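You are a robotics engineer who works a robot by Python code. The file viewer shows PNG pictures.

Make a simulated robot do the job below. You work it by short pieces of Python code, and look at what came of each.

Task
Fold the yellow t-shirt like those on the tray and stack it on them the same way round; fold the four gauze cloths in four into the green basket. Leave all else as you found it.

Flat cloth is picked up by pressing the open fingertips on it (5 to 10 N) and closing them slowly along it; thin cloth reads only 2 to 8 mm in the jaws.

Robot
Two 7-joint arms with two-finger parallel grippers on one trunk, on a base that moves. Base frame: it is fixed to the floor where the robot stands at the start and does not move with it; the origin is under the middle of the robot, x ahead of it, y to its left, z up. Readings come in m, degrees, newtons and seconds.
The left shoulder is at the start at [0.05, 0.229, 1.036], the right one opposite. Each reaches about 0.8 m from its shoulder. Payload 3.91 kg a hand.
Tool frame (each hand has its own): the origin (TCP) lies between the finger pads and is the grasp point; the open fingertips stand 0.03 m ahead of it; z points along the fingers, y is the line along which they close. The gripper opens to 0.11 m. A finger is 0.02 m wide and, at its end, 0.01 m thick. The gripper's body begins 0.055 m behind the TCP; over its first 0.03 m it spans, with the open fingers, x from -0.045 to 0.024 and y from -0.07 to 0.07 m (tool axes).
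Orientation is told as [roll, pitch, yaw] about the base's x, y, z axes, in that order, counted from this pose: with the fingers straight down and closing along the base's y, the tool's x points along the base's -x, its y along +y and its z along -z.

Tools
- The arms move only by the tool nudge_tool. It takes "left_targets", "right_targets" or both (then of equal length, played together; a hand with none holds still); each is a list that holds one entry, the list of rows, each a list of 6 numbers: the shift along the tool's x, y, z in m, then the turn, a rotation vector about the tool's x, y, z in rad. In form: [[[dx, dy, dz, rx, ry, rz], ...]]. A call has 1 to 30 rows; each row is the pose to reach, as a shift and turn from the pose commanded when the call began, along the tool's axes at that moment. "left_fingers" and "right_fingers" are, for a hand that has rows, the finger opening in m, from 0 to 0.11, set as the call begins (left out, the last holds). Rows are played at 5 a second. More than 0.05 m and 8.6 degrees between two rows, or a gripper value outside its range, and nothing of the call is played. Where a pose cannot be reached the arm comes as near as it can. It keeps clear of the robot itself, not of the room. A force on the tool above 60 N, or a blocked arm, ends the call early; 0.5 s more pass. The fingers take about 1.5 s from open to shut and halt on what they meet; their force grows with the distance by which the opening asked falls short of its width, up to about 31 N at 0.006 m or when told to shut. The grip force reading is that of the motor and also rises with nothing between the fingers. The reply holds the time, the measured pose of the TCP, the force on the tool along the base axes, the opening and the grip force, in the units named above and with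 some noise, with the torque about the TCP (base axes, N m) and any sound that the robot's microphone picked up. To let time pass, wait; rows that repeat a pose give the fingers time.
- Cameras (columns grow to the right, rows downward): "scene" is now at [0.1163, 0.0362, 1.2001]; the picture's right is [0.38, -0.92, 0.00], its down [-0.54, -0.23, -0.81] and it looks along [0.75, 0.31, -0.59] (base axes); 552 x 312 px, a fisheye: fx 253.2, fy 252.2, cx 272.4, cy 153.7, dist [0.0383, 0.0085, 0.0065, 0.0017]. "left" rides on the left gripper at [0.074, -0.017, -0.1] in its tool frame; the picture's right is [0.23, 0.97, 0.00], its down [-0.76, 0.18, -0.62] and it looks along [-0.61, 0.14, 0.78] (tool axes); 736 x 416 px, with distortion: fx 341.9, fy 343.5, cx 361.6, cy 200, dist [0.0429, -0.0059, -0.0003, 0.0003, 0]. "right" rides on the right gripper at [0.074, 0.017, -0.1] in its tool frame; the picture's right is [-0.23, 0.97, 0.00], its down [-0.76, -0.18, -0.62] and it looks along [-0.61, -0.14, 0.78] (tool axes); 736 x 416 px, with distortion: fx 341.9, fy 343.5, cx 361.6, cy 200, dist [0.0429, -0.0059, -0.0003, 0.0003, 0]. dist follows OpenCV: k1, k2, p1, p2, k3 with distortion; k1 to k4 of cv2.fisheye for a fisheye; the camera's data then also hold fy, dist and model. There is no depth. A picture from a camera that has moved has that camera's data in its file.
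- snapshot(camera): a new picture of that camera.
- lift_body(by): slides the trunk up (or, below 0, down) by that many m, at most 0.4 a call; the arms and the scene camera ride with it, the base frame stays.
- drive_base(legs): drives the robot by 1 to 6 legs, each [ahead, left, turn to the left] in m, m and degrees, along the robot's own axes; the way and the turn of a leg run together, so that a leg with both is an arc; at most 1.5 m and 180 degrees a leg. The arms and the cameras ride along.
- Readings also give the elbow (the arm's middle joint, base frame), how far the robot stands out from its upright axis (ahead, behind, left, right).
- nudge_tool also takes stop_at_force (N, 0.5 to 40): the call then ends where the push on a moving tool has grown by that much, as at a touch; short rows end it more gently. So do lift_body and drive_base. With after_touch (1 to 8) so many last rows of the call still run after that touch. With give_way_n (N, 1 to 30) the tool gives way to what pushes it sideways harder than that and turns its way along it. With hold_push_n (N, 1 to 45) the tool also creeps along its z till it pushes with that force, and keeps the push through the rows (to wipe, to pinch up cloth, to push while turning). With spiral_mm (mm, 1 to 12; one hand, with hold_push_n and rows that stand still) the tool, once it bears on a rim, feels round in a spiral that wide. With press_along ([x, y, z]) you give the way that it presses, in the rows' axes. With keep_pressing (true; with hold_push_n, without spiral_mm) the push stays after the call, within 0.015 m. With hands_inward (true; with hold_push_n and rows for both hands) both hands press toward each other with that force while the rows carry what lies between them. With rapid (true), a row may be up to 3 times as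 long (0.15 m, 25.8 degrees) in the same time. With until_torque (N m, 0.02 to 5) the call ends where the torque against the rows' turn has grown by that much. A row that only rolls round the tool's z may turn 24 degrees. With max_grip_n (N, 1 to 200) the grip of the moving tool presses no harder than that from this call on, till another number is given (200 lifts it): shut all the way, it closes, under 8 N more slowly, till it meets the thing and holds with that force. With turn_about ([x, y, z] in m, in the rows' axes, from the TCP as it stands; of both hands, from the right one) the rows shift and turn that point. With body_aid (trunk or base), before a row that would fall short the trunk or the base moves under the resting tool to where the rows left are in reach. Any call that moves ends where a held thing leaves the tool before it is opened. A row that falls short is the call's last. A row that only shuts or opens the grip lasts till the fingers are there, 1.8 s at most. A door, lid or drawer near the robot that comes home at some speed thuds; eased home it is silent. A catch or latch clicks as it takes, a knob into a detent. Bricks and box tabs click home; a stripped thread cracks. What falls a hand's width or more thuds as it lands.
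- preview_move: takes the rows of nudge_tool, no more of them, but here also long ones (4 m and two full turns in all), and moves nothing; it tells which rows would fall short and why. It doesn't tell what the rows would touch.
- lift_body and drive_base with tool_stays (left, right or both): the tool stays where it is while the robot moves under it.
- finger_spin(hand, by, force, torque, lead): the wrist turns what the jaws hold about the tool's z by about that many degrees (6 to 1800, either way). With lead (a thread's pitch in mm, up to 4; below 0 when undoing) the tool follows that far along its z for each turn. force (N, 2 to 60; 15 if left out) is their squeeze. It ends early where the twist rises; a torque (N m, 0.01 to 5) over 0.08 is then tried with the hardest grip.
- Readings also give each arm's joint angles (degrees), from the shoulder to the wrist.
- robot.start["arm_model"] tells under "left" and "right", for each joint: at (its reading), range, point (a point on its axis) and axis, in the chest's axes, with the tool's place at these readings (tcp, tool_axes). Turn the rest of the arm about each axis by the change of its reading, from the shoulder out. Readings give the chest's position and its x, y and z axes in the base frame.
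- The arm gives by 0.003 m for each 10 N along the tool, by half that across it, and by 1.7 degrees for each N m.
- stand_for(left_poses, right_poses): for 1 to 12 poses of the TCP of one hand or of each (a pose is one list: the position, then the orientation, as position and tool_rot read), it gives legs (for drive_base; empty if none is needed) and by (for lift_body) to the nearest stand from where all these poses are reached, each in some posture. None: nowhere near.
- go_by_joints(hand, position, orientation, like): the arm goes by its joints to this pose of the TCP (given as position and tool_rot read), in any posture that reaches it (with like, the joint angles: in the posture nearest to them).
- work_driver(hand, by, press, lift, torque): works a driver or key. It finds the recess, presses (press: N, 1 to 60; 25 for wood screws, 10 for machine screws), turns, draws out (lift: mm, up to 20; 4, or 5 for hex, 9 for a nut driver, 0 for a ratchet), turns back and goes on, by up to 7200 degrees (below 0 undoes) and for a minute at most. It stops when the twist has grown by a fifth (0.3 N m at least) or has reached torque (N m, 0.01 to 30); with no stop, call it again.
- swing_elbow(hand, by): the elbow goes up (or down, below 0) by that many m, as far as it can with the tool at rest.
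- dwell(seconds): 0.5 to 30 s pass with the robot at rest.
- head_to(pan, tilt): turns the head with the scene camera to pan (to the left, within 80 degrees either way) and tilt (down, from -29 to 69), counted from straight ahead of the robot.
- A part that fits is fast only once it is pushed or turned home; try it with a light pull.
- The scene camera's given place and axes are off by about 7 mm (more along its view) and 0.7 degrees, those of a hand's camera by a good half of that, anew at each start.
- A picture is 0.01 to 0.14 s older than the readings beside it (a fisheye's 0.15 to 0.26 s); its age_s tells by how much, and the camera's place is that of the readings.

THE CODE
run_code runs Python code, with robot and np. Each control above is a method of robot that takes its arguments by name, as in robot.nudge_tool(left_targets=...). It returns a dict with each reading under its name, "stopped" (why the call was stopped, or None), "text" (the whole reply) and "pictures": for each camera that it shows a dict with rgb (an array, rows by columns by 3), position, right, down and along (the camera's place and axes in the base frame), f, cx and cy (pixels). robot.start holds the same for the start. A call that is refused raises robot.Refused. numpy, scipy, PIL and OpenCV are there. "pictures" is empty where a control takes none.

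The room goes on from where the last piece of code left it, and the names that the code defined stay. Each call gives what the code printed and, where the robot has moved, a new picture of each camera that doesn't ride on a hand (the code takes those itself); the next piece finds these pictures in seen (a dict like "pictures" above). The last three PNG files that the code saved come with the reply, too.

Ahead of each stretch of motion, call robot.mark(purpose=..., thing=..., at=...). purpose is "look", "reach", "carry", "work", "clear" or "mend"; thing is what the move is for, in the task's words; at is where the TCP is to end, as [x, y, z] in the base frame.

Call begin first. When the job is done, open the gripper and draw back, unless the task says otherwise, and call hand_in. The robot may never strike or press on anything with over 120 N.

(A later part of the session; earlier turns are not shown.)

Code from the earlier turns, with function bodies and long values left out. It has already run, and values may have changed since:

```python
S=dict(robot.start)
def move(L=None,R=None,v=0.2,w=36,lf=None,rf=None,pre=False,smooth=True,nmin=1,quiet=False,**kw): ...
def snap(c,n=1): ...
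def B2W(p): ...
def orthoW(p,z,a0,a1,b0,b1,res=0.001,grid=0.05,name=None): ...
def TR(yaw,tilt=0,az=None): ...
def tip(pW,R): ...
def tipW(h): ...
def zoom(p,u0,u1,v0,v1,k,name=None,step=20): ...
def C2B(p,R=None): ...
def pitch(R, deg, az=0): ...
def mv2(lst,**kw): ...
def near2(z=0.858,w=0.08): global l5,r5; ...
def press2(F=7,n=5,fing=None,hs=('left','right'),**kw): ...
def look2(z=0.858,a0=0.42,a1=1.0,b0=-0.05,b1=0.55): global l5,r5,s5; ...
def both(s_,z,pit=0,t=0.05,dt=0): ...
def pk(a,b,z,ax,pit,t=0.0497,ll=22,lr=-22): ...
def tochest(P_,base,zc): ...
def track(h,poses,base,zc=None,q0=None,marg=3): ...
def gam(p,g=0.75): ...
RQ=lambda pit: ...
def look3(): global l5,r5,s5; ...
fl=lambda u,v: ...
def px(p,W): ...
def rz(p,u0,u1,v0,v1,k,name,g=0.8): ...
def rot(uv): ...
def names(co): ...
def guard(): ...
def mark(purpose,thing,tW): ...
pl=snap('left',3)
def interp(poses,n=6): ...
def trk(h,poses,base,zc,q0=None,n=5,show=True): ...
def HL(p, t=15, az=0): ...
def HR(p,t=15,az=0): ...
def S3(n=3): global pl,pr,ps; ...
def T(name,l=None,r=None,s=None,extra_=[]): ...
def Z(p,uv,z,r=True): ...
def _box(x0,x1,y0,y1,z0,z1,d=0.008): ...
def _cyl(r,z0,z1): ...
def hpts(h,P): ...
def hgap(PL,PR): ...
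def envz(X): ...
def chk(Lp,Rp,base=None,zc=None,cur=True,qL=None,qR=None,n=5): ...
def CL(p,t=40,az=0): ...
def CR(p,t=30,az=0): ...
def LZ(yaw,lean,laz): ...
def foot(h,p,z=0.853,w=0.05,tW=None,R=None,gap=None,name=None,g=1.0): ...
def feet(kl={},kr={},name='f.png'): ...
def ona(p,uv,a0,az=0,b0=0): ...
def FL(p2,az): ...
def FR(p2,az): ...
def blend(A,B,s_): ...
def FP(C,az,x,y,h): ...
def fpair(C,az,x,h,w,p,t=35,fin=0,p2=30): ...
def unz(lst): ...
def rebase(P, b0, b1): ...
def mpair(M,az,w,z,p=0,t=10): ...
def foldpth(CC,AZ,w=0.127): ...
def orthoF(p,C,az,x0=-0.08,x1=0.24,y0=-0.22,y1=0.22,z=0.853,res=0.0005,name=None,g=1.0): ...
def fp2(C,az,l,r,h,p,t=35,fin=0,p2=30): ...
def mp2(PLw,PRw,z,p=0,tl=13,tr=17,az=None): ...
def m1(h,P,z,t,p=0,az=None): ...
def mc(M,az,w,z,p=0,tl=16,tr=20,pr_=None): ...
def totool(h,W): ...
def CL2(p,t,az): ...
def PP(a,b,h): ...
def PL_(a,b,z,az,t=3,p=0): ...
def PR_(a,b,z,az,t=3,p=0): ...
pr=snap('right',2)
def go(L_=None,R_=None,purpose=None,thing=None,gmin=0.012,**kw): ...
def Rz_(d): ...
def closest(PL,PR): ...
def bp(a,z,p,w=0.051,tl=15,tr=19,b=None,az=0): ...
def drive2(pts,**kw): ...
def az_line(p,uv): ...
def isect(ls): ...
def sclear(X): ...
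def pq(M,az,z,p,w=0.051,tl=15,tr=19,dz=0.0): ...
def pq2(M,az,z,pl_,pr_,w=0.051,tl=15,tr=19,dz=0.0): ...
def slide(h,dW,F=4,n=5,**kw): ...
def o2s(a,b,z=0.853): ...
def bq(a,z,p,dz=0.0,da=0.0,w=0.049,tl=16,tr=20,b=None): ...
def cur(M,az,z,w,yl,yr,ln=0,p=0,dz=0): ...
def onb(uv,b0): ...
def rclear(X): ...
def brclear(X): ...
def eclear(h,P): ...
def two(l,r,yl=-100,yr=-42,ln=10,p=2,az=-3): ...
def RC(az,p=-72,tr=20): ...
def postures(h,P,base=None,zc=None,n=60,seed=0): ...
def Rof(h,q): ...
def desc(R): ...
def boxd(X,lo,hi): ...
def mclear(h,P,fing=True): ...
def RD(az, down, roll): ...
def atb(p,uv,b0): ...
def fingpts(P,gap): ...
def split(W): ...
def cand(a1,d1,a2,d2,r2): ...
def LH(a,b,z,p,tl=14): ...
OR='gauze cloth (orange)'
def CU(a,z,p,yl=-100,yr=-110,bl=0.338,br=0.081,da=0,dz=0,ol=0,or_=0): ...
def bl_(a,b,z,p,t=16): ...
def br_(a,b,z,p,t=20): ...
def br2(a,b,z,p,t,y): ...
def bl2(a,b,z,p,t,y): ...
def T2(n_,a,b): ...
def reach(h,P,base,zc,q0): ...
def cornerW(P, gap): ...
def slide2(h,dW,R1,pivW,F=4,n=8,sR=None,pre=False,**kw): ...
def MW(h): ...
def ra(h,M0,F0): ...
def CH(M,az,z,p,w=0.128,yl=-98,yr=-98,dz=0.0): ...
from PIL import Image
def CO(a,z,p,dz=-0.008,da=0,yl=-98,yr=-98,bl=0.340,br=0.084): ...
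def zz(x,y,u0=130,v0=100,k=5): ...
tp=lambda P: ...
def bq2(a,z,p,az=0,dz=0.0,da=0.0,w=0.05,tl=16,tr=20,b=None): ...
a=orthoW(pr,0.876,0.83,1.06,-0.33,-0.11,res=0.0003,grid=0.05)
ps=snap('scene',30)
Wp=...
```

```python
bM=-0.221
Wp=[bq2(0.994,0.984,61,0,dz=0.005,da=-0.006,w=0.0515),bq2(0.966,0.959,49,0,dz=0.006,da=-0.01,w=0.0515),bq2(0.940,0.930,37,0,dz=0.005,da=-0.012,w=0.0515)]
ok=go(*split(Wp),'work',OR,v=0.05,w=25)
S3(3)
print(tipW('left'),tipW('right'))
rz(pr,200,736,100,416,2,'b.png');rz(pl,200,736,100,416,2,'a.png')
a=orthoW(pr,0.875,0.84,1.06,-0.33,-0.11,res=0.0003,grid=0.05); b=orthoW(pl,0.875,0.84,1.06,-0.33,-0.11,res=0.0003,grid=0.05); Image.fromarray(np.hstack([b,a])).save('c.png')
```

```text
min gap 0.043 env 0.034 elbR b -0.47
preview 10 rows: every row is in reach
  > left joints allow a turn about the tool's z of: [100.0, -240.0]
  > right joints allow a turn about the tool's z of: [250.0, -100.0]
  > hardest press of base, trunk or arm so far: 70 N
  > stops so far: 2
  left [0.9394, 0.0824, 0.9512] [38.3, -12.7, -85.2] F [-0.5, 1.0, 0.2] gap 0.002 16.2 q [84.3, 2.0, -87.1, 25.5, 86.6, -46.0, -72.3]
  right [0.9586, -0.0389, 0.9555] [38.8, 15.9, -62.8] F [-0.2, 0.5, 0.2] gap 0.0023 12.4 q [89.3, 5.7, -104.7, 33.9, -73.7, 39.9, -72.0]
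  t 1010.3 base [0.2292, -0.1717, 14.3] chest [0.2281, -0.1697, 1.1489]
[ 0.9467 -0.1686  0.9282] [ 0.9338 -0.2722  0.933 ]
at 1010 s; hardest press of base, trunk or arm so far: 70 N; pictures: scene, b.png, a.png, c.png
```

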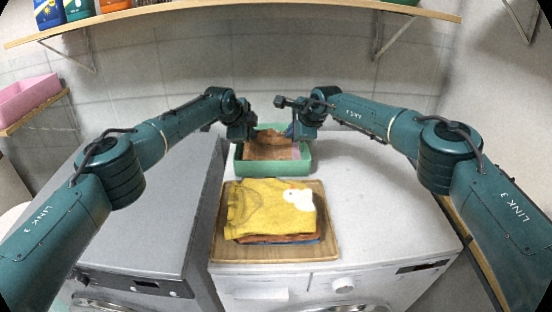

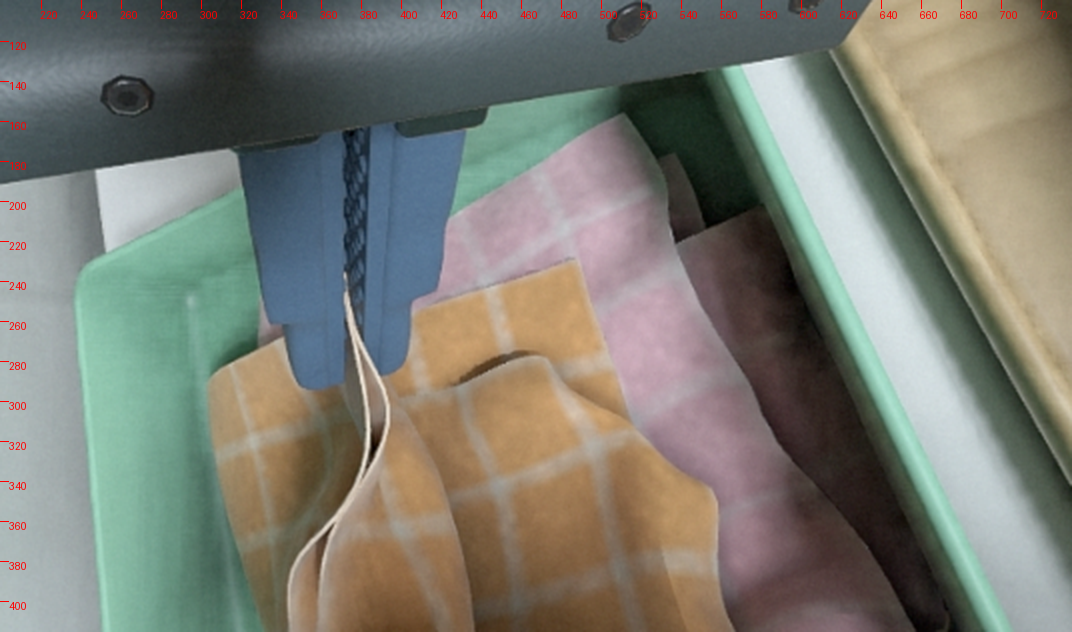

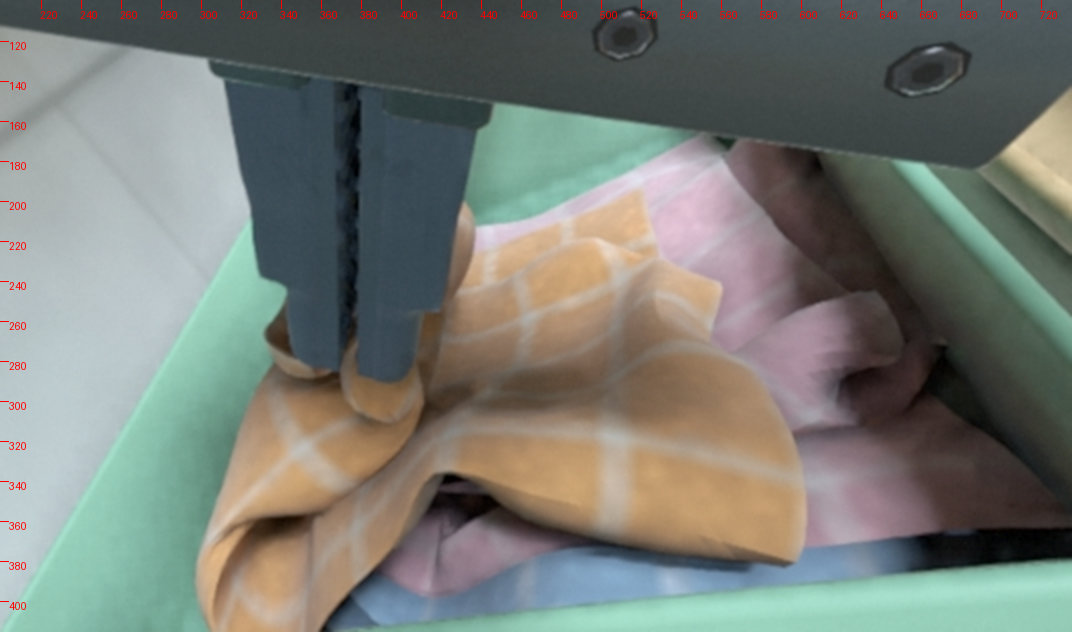

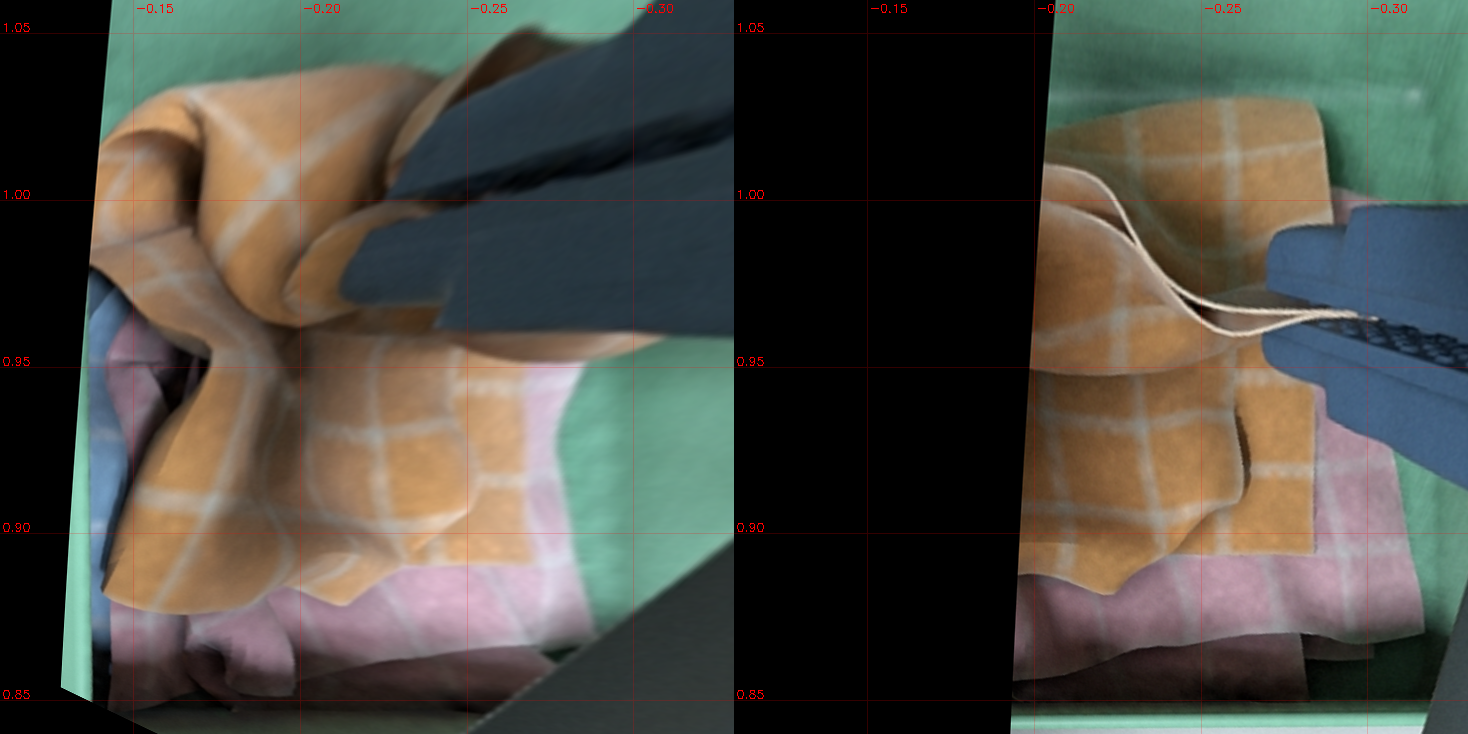

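```python
S3(12)
rz(pr,410,590,220,416,6,'b.png',g=1.0);rz(pl,430,620,180,340,6,'a.png',g=1.0)
T('peak',r=(556,344),l=(560,241))
T('l9 edge',r=(472,279),l=(497,219))
T('l9 c1',r=(497,325),l=(507,241))
T('far corner',r=(488,229),l=(519,195))
T('c1 end',r=(518,316),l=(527,229))
T('l8 c1',r=(447,343),l=(461,262))
```

```text
peak [ 0.8807 -0.2226  0.8677] [0.0018, 0.0018]
l9 edge [ 0.9107 -0.2613  0.868 ] [0.0011, 0.0011]
l9 c1 [ 0.906  -0.2357  0.8678] [0.0005, 0.0005]
far corner [ 0.8947 -0.2857  0.8646] [0.001, 0.001]
c1 end [ 0.8936 -0.2382  0.87  ] [0.0009, 0.0009]
l8 c1 [ 0.9362 -0.2313  0.8663] [0.0006, 0.0006]
at 1010 s; hardest press of base, trunk or arm so far: 70 N; pictures: b.png, a.png
```

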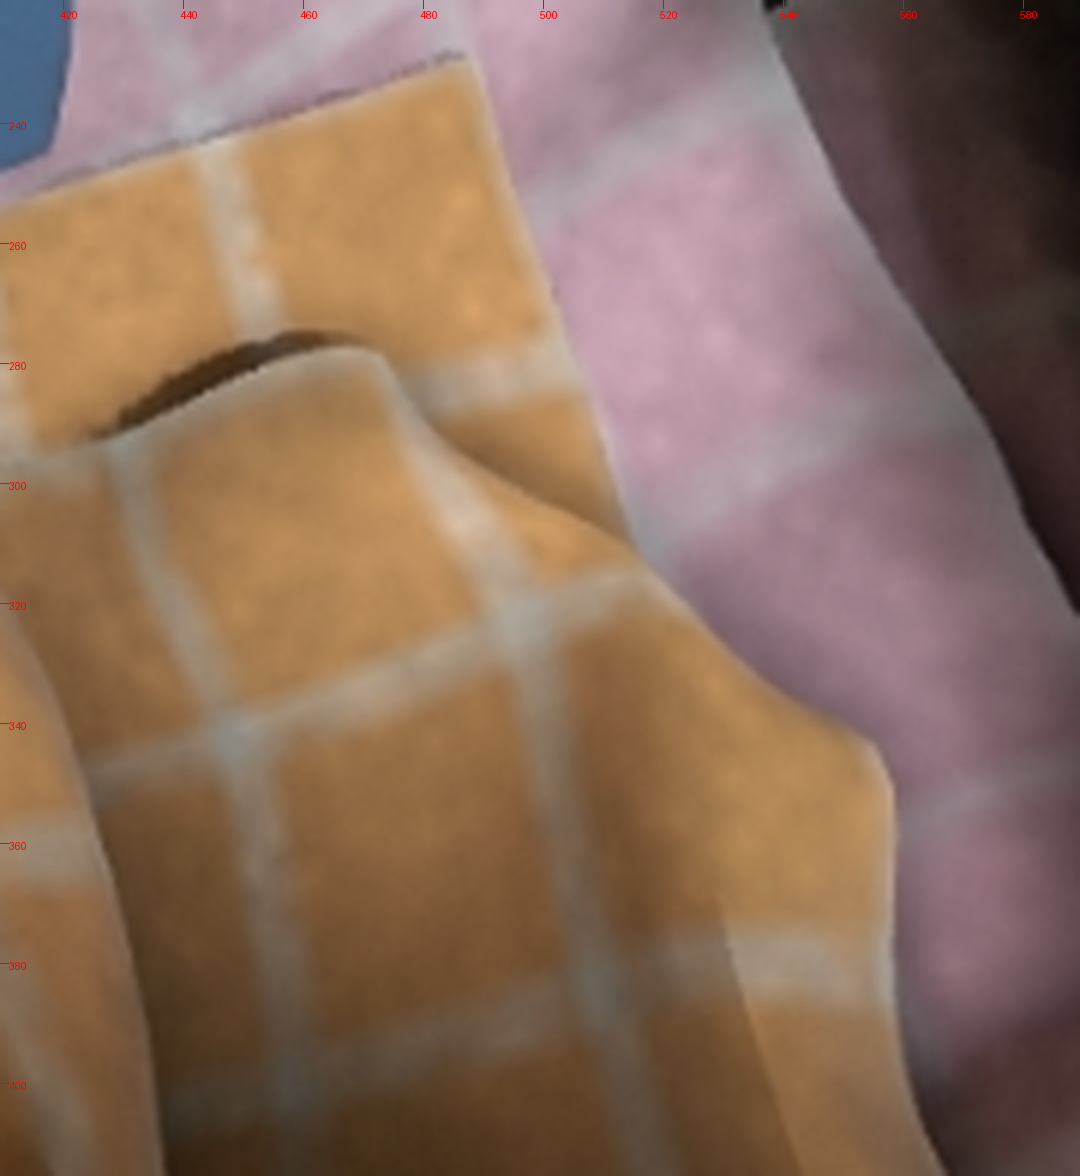

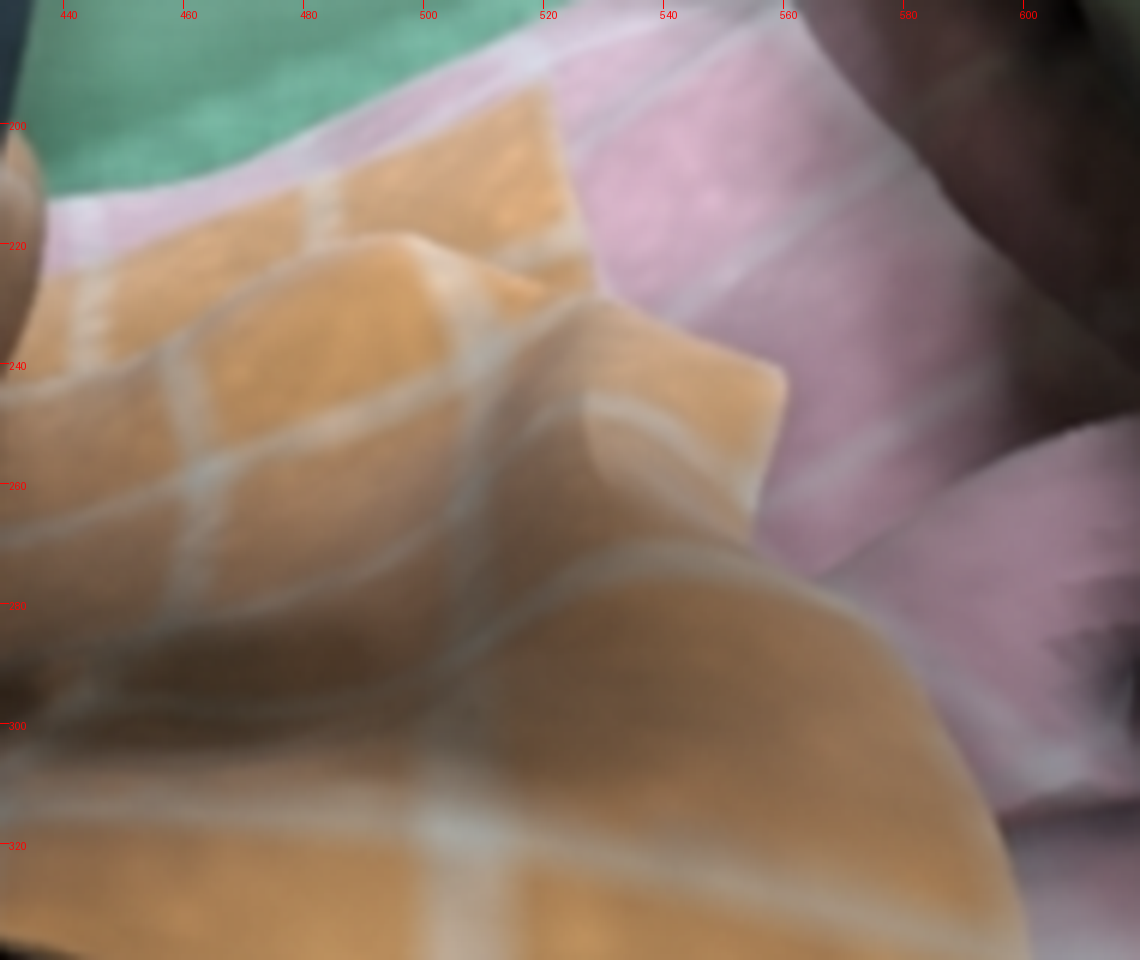

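```python
def bl_(a,b,z,p,t=16): return tip([a,b,z],pitch(TR(-90,t),p,0))
def br_(a,b,z,p,t=20): return tip([a,b,z],pitch(TR(-90,-t),p,0))
Lp=[bl_(0.931,-0.165,0.914,35),bl_(0.918,-0.163,0.903,32)]
Rp=[br_(0.922,-0.270,0.910,33),br_(0.914,-0.268,0.888,28)]
chk(Lp,Rp)
ok=go(Lp,Rp,'work',OR,v=0.04,w=20)
S3(4)
print(tipW('left'),tipW('right'))
rz(pr,160,640,130,416,2,'b.png');rz(pl,160,640,130,416,2,'a.png'); zoom(ps,220,320,100,185,9,'c.png',20)
```

```text
0 L 0.000 [84, 3, -87, 27, 86, -46, -71] R 0.000 [89, 5, -105, 34, -74, 40, -72] elbR b -0.47 z 1.14 elbL z 1.12 gap 0.046 env 0.035 0.041
1 L 0.000 [84, 7, -89, 35, 85, -47, -66] R 0.000 [88, 4, -104, 32, -72, 43, -73] elbR b -0.47 z 1.13 elbL z 1.12 gap 0.044 env 0.031 0.026
2 L 0.000 [83, 9, -89, 38, 85, -49, -64] R 0.000 [85, 0, -102, 22, -69, 48, -79] elbR b -0.46 z 1.12 elbL z 1.11 gap 0.040 env 0.033 0.015
min gap 0.040 env 0.015 elbR b -0.47
preview 7 rows: every row is in reach
  > left joints allow a turn about the tool's z of: [100.0, -230.0]
  > right joints allow a turn about the tool's z of: [250.0, -90.0]
  > hardest press of base, trunk or arm so far: 70 N
  > stops so far: 2
  left [0.9118, 0.0809, 0.9266] [32.9, -13.5, -83.8] F [-0.2, 0.7, 0.0] gap 0.002 15.9 q [82.9, 7.9, -88.5, 36.9, 84.6, -49.4, -64.8]
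  right [0.9424, -0.0391, 0.9131] [29.3, 17.8, -65.6] F [-0.3, 0.5, 0.5] gap 0.0023 13.0 q [84.5, -0.4, -101.2, 21.0, -68.9, 48.9, -79.6]
  t 1012.2 base [0.2292, -0.1717, 14.3] chest [0.228, -0.1696, 1.1489]
[ 0.9174 -0.163   0.9021] [ 0.9143 -0.2682  0.8882]
at 1012 s; hardest press of base, trunk or arm so far: 70 N; pictures: scene, b.png, a.png, c.png
```

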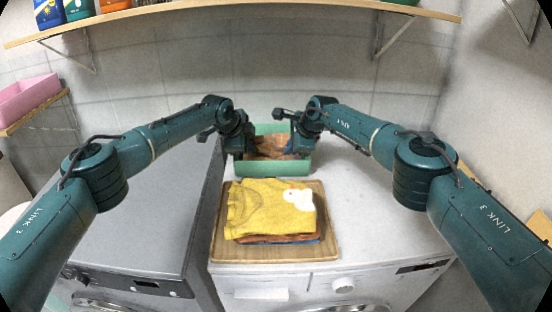

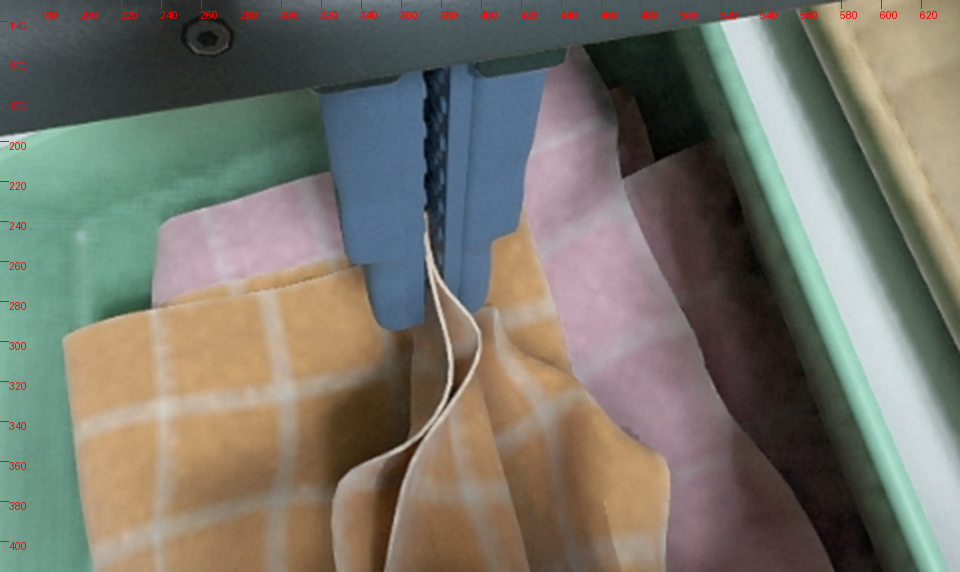

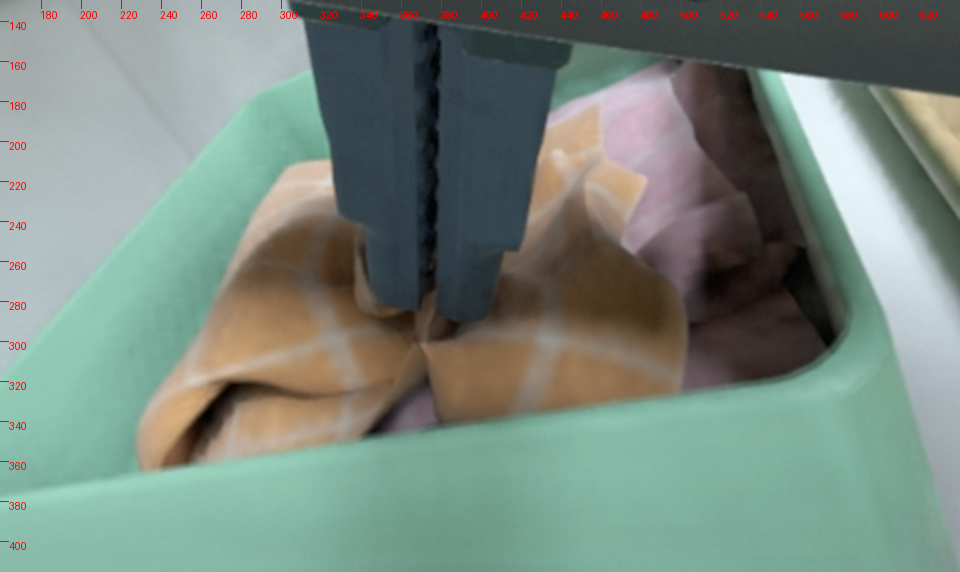

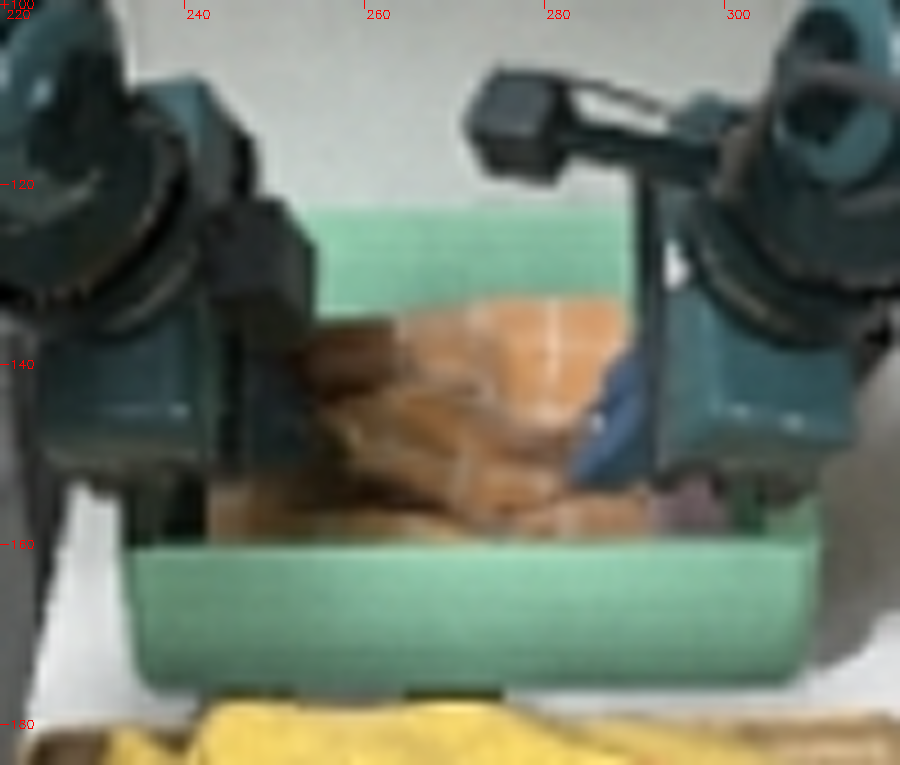

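```python
for nm,uv,z in [('apex',(191,299),0.88),('t4',(238,284),0.885),('t3',(295,275),0.88),('t4 c1',(240,331),0.886),('t3 c1',(300,323),0.88),('t2 c1',(352,318),0.878),('hem mid',(327,390),0.91),('hem mid',(327,390),0.90),('hem2',(358,400),0.905)]:
    print('R',nm,np.round(Z(pr,uv,z),3))
for nm,uv,z in [('apex',(229,352),0.885),('t4 c4',(255,318),0.90),('t3 c4',(328,301),0.895),('fold hem',(500,322),0.875),('b9 c4',(434,299),0.885)]:
    print('L',nm,np.round(Z(pl,uv,z),3))
T('t4 c1',r=(240,331),s=(281,135.5))
T('b far corner',r=(421,237),l=(458,182))
for Lq,Rq in [(bl_(0.908,-0.158,0.903,30),br_(0.910,-0.277,0.888,27)),(bl_(0.905,-0.158,0.903,26),br_(0.908,-0.277,0.890,25))]:
    print(eclear('left',Lq),eclear('right',Rq),hgap(Lq,Rq),move(L=[Lq],R=[Rq],pre=True)['text'][:60])
```

```text
R apex [ 1.031 -0.282  0.88 ]
R t4 [ 0.992 -0.281  0.885]
R t3 [ 0.96  -0.277  0.88 ]
R t4 c1 [ 0.992 -0.257  0.886]
R t3 c1 [ 0.961 -0.254  0.88 ]
R t2 c1 [ 0.934 -0.25   0.878]
R hem mid [ 0.933 -0.227  0.91 ]
R hem mid [ 0.939 -0.226  0.9  ]
R hem2 [ 0.924 -0.222  0.905]
L apex [ 1.011 -0.146  0.885]
L t4 c4 [ 0.982 -0.15   0.9  ]
L t3 c4 [ 0.944 -0.156  0.895]
L fold hem [ 0.873 -0.148  0.875]
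L b9 c4 [ 0.896 -0.156  0.885]
t4 c1 [ 0.9589 -0.2537  0.9217] [0.0002, 0.0002]
b far corner [ 0.8941 -0.2789  0.8701] [0.0, 0.0]
preview 1 rows: every row is in reach
0.04261976954848712 0.022887192463315498 0.052892378072556555 every row is in reach
preview 1 rows: every row is in reach
0.04685679179876101 0.02712675662883246 0.05358951914199626 every row is in reach
at 1012 s; hardest press of base, trunk or arm so far: 70 N; pictures: scene
```

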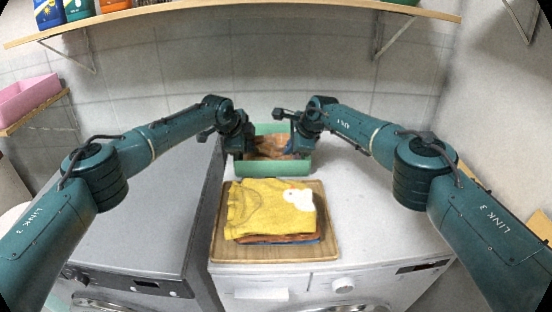

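```python
ok=go([bl_(0.913,-0.158,0.902,32)],[br_(0.915,-0.279,0.888,29)],'work',OR,v=0.025,w=20)
S3(4)
rz(pr,160,640,130,416,2,'b.png');rz(pl,160,640,130,416,2,'a.png'); zoom(ps,220,320,100,185,9,'c.png',20)
```

```text
min gap 0.043 env 0.015 elbR b -0.45
preview 4 rows: every row is in reach
  > left joints allow a turn about the tool's z of: [110.0, -230.0]
  > right joints allow a turn about the tool's z of: [250.0, -90.0]
  > hardest press of base, trunk or arm so far: 70 N
  > stops so far: 2
  left [0.9071, 0.0829, 0.9263] [32.9, -13.6, -83.9] F [1.1, -2.0, -0.8] gap 0.002 15.8 q [82.9, 9.7, -88.9, 40.1, 83.9, -49.3, -63.2]
  right [0.9443, -0.0479, 0.9125] [30.5, 17.4, -65.0] F [-1.6, 3.7, 1.3] gap 0.0023 12.4 q [85.1, 3.1, -102.2, 26.8, -70.1, 46.7, -77.4]
  t 1013.7 base [0.2292, -0.1717, 14.3] chest [0.2281, -0.1696, 1.1489]
at 1014 s; hardest press of base, trunk or arm so far: 70 N; pictures: scene, b.png, a.png, c.png
```

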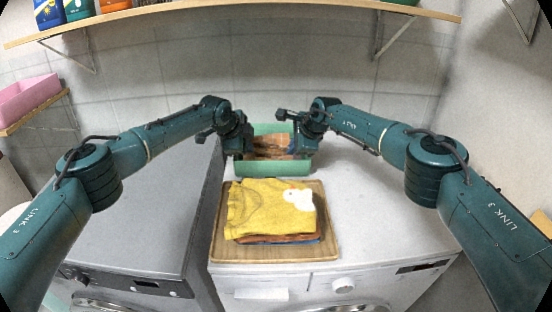

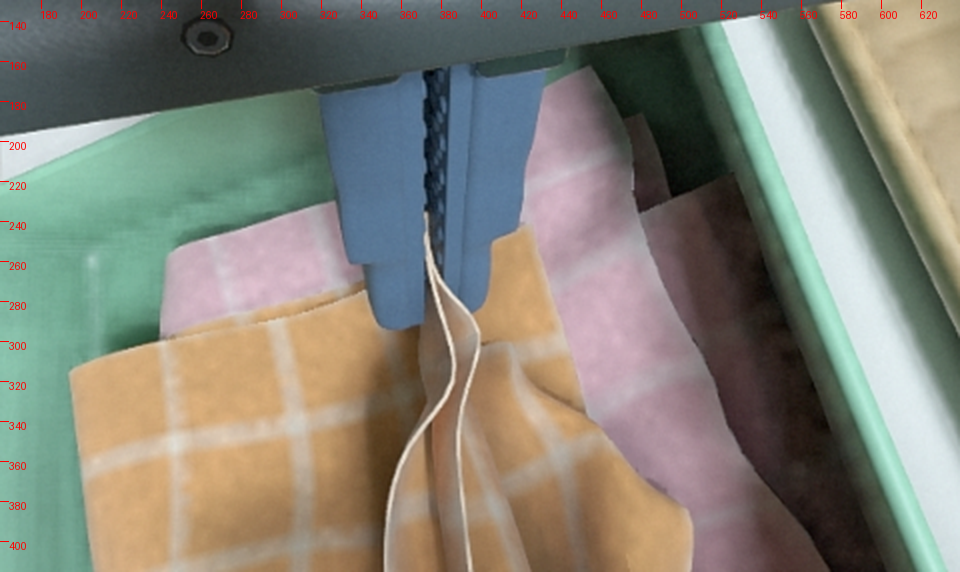

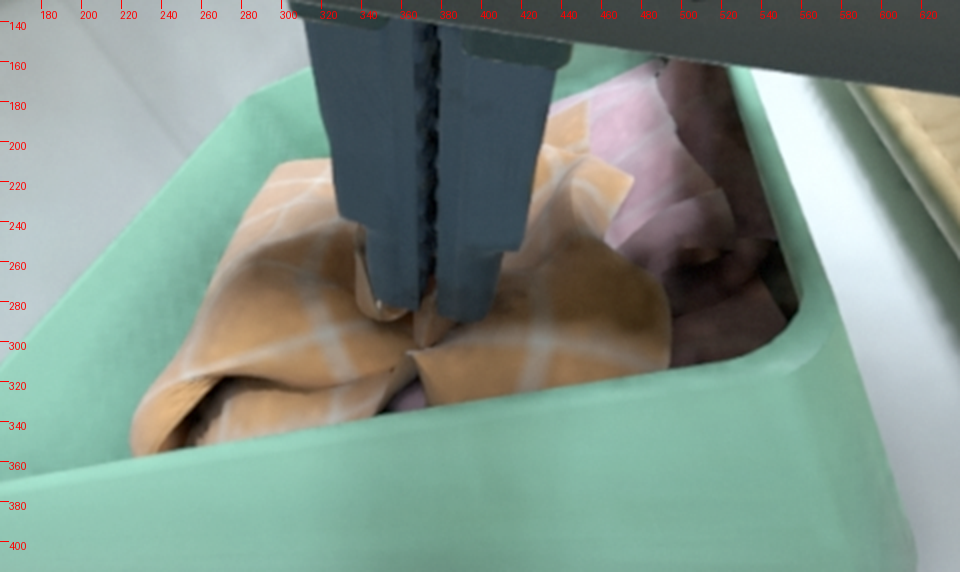

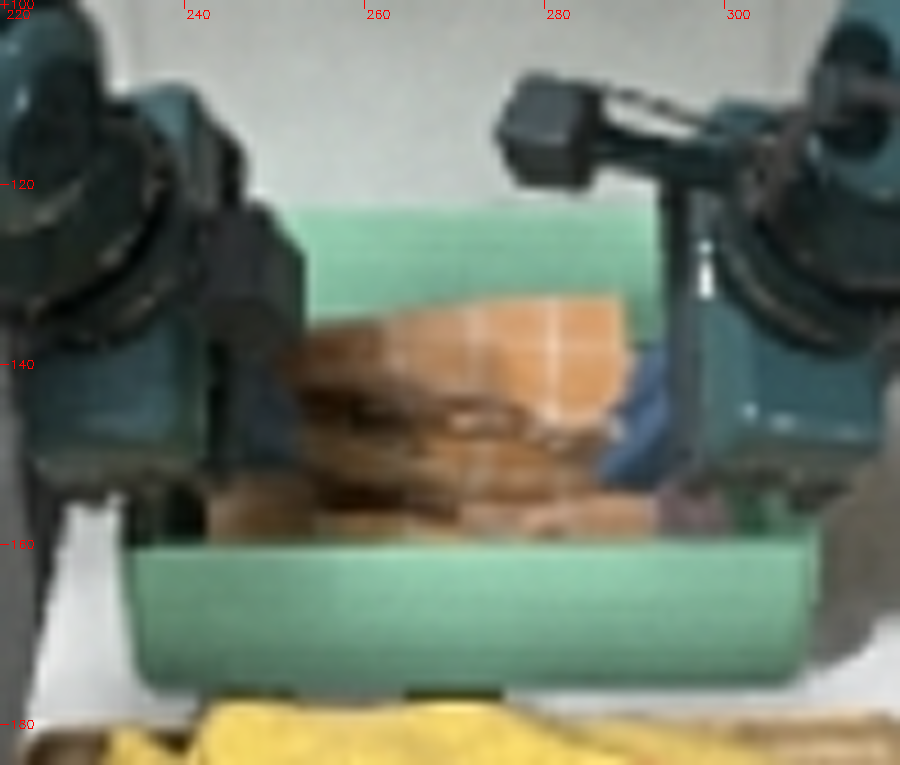

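```python
ok=go([bl_(0.911,-0.159,0.902,32)],[br_(0.913,-0.277,0.888,29)],'clear',OR,v=0.005,w=20,lf=0.014,rf=0.014,nmin=3,max_grip_n=200)
print(S['left_finger_gap'],S['right_finger_gap'])
Lp=[bl_(0.893,-0.159,0.905,32),bl_(0.878,-0.159,0.925,32),bl_(0.872,-0.159,0.955,30)]
Rp=[br_(0.897,-0.277,0.892,29),br_(0.882,-0.277,0.915,29),br_(0.874,-0.277,0.950,28)]
ok=go(Lp,Rp,'clear',OR,v=0.045,w=20)
S3(6)
rz(pr,100,580,130,416,2,'b.png');rz(pl,100,580,130,416,2,'a.png'); zoom(ps,220,320,100,185,9,'c.png',20)
```

```text
min gap 0.052 env 0.016 elbR b -0.46
preview 4 rows: every row is in reach
  > left joints allow a turn about the tool's z of: [110.0, -230.0]
  > right joints allow a turn about the tool's z of: [250.0, -90.0]
  > hardest press of base, trunk or arm so far: 70 N
  > stops so far: 2
  left [0.9045, 0.0846, 0.9276] [33.0, -13.6, -83.5] F [-0.4, 1.0, 0.1] gap 0.0139 0.1 q [83.1, 10.8, -89.2, 42.0, 83.2, -49.4, -61.4]
  right [0.9438, -0.0493, 0.9125] [31.0, 17.3, -65.3] F [-0.4, 0.9, 0.3] gap 0.0145 0.1 q [85.4, 4.3, -103.1, 29.5, -71.1, 45.4, -75.2]
  t 1015.0 base [0.2292, -0.1717, 14.3] chest [0.228, -0.1696, 1.1489]
0.0139 0.0145
min gap 0.052 env 0.020 elbR b -0.52
preview 11 rows: every row is in reach
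  > left joints allow a turn about the tool's z of: [120.0, -220.0]
  > right joints allow a turn about the tool's z of: [250.0, -110.0]
  > hardest press of base, trunk or arm so far: 70 N
  > stops so far: 2
  left [0.8673, 0.0729, 0.9799] [31.4, -13.5, -83.5] F [-0.4, 1.1, 0.0] gap 0.0139 0.0 q [89.5, 19.0, -91.7, 60.6, 81.9, -55.2, -49.7]
  right [0.9061, -0.0578, 0.9753] [29.5, 17.5, -65.4] F [-0.1, 0.7, 0.2] gap 0.0145 0.1 q [96.9, 14.7, -109.5, 54.3, -73.2, 45.9, -58.9]
  t 1017.6 base [0.2291, -0.1717, 14.3] chest [0.2278, -0.1698, 1.1503]
at 1018 s; hardest press of base, trunk or arm so far: 70 N; pictures: scene, b.png, a.png, c.png
```

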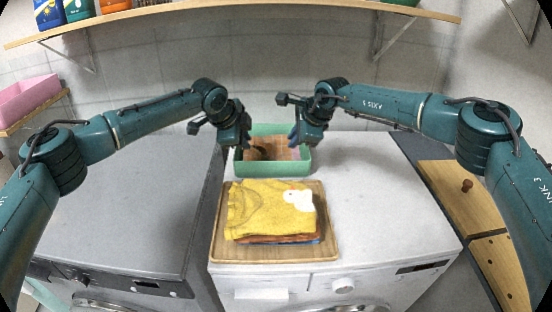

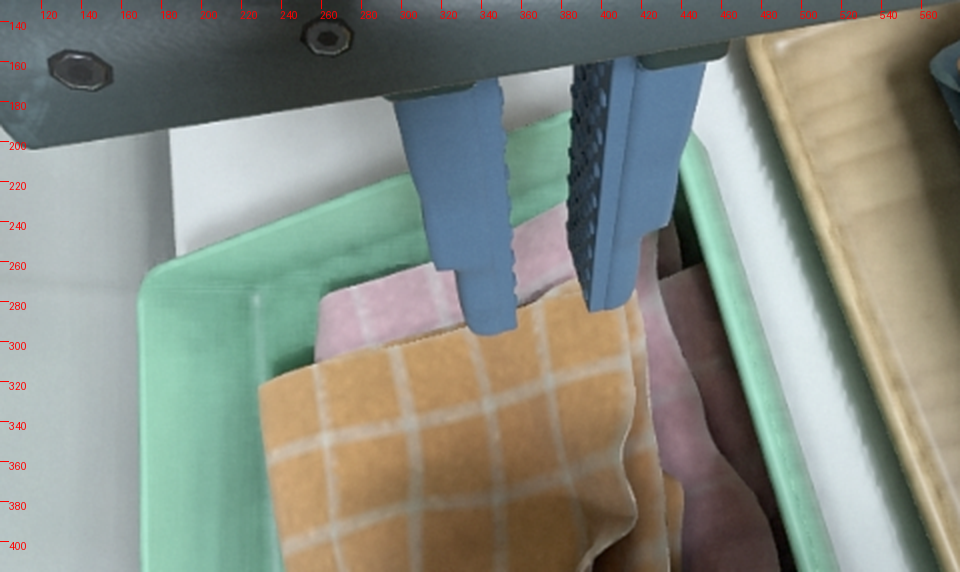

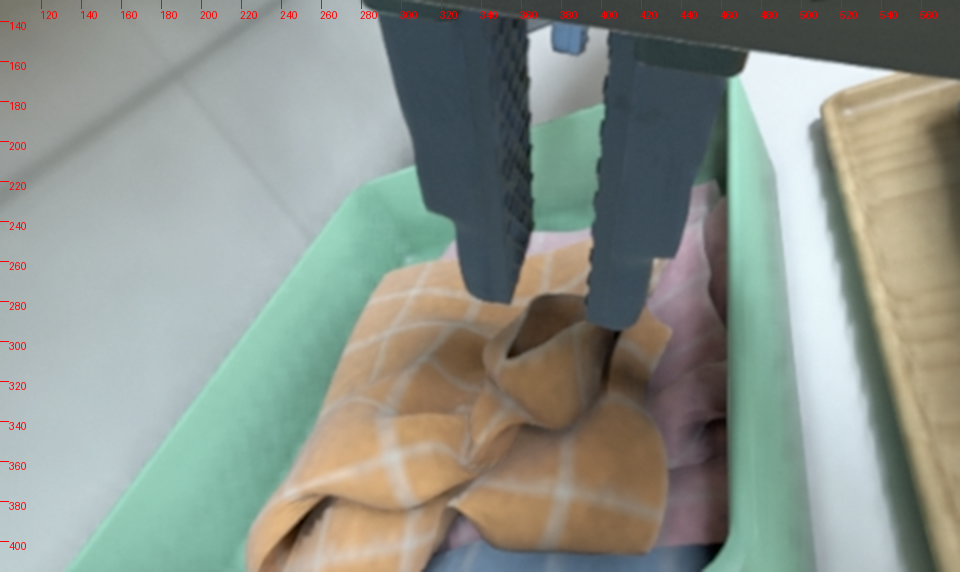

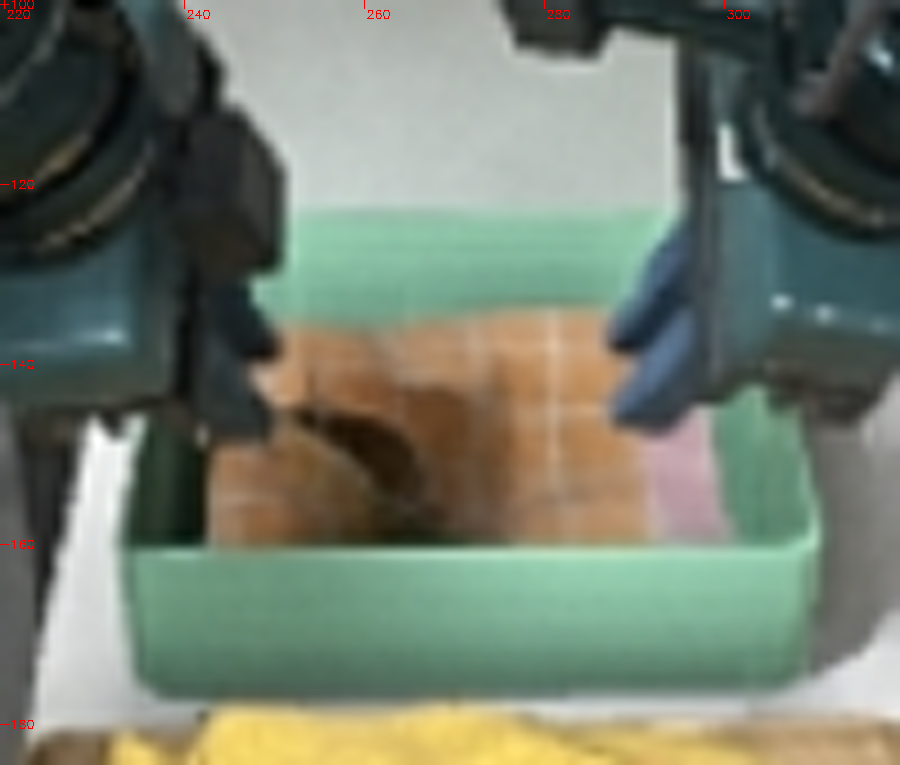

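```python
S3(15)
rz(pl,270,470,250,416,6,'a.png',g=0.7); rz(pr,300,480,290,416,6,'b.png',g=0.7)
ps=snap('scene',40); zoom(ps,236,296,125,165,18,'c.png',10)
```

```text
at 1018 s; hardest press of base, trunk or arm so far: 70 N; pictures: a.png, b.png, c.png
```

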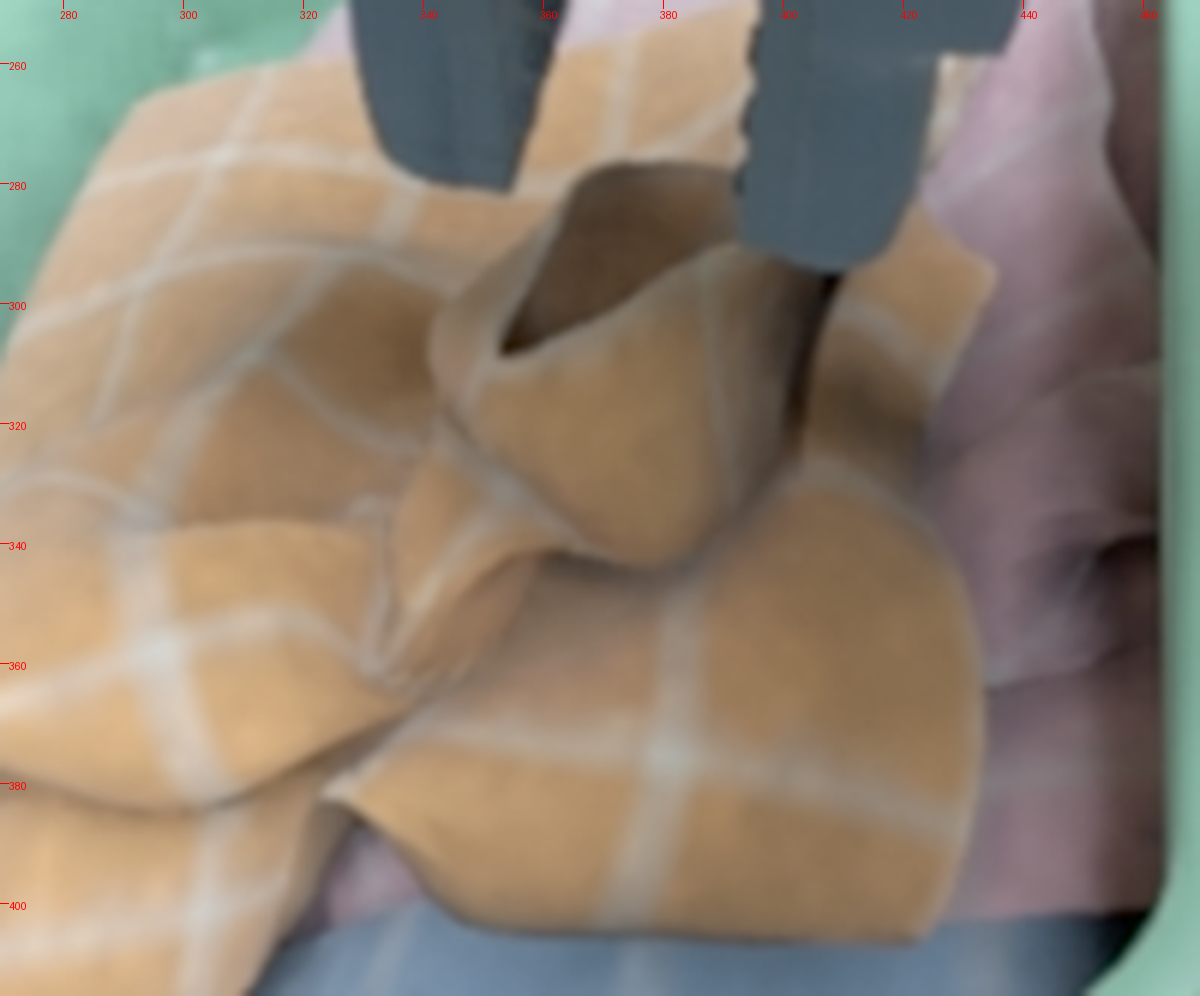

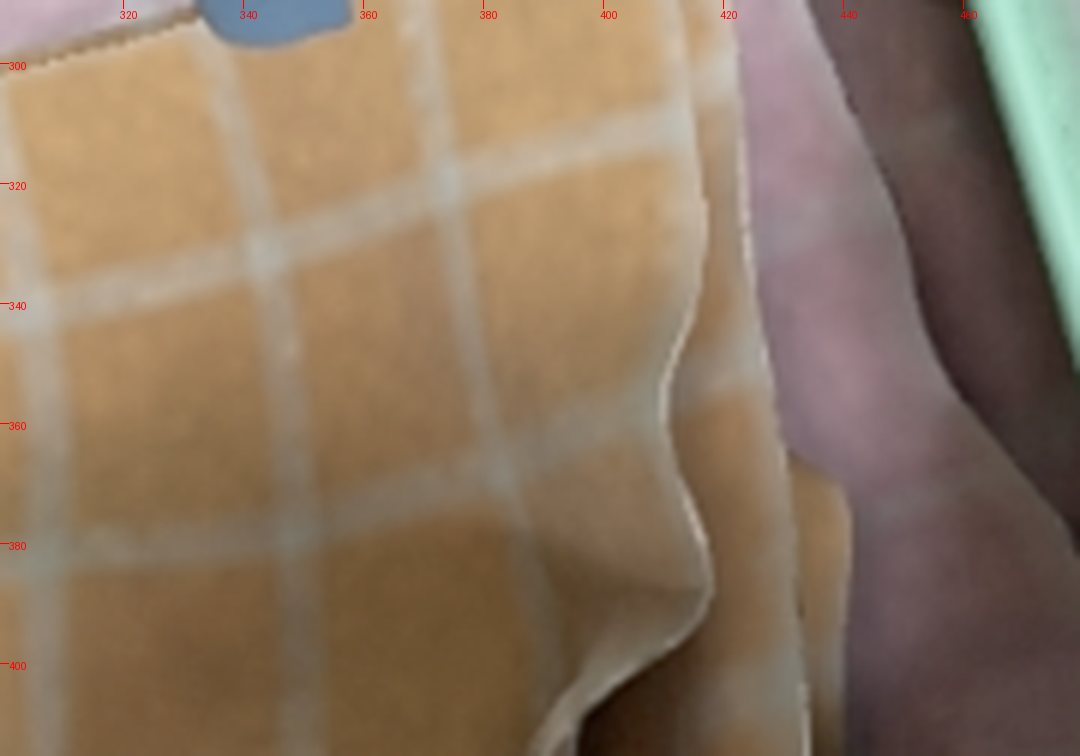

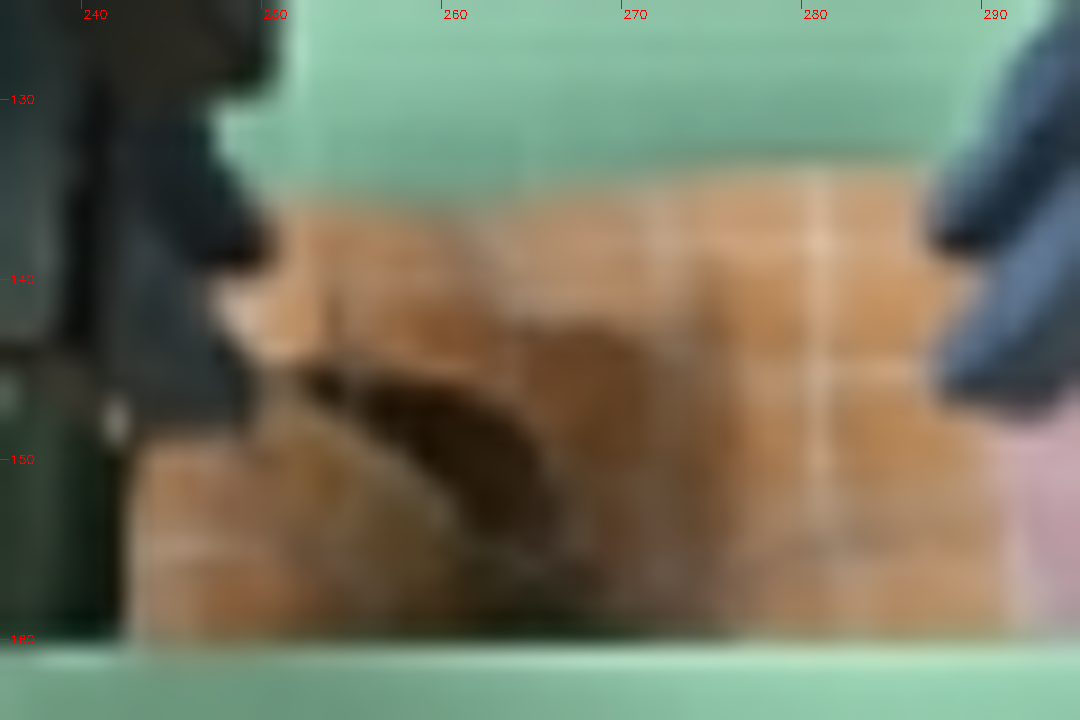

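```python
T('tip',l=(353,308),s=(252,145.2))
T('mouth top',l=(368,277),s=(263.5,146.5))
T('near hem c4',l=(387,293),s=(256.5,149.5))
T('kink',l=(332,362),s=(249,146))
for nm,uv,z in [('kink',(332,362),0.893),('bulge',(378,343),0.895),('b fold corner',(422,405),0.875),('b fold l9',(374,403),0.877),('b kink',(324,382),0.885),('t3 c4',(296,358),0.895),('t3 fold',(303,383),0.89),('l1 fold',(352,332),0.905)]:
    print('L',nm,np.round(Z(pl,uv,z),3))
print(B2W(pl['position']),B2W(pr['position']),B2W(ps['position']))
for nm,uv,z in [('t hem c1',(413,310),0.878),('n hem c1',(421,302),0.875),('hem ridge',(418,387),0.89),('hem c3',(393,412),0.9),('apex',(229,322),0.88)]:
    print('R',nm,np.round(Z(pr,uv,z),3))
```

```text
tip [ 0.9022 -0.1688  0.9241] [0.0012, 0.0012]
mouth top [ 0.906  -0.2011  0.9164] [0.0017, 0.0017]
near hem c4 [ 0.8876 -0.1818  0.9186] [0.0017, 0.0017]
kink [ 0.9261 -0.1563  0.9028] [0.004, 0.004]
L kink [ 0.93  -0.16   0.893]
L bulge [ 0.9   -0.167  0.895]
L b fold corner [ 0.879 -0.144  0.875]
L b fold l9 [ 0.906 -0.144  0.877]
L b kink [ 0.938 -0.153  0.885]
L t3 c4 [ 0.957 -0.164  0.895]
L t3 fold [ 0.949 -0.15   0.89 ]
L l1 fold [ 0.912 -0.169  0.905]
[ 0.8034 -0.0528  1.0367] [ 0.8193 -0.2528  1.0895] [ 0.3009 -0.2231  1.316 ]
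R t hem c1 [ 0.883 -0.258  0.878]
R n hem c1 [ 0.877 -0.262  0.875]
R hem ridge [ 0.887 -0.218  0.89 ]
R hem c3 [ 0.9  -0.21  0.9 ]
R apex [ 1.026 -0.281  0.88 ]
at 1018 s; hardest press of base, trunk or arm so far: 70 N; pictures: none, as the robot has not moved
```

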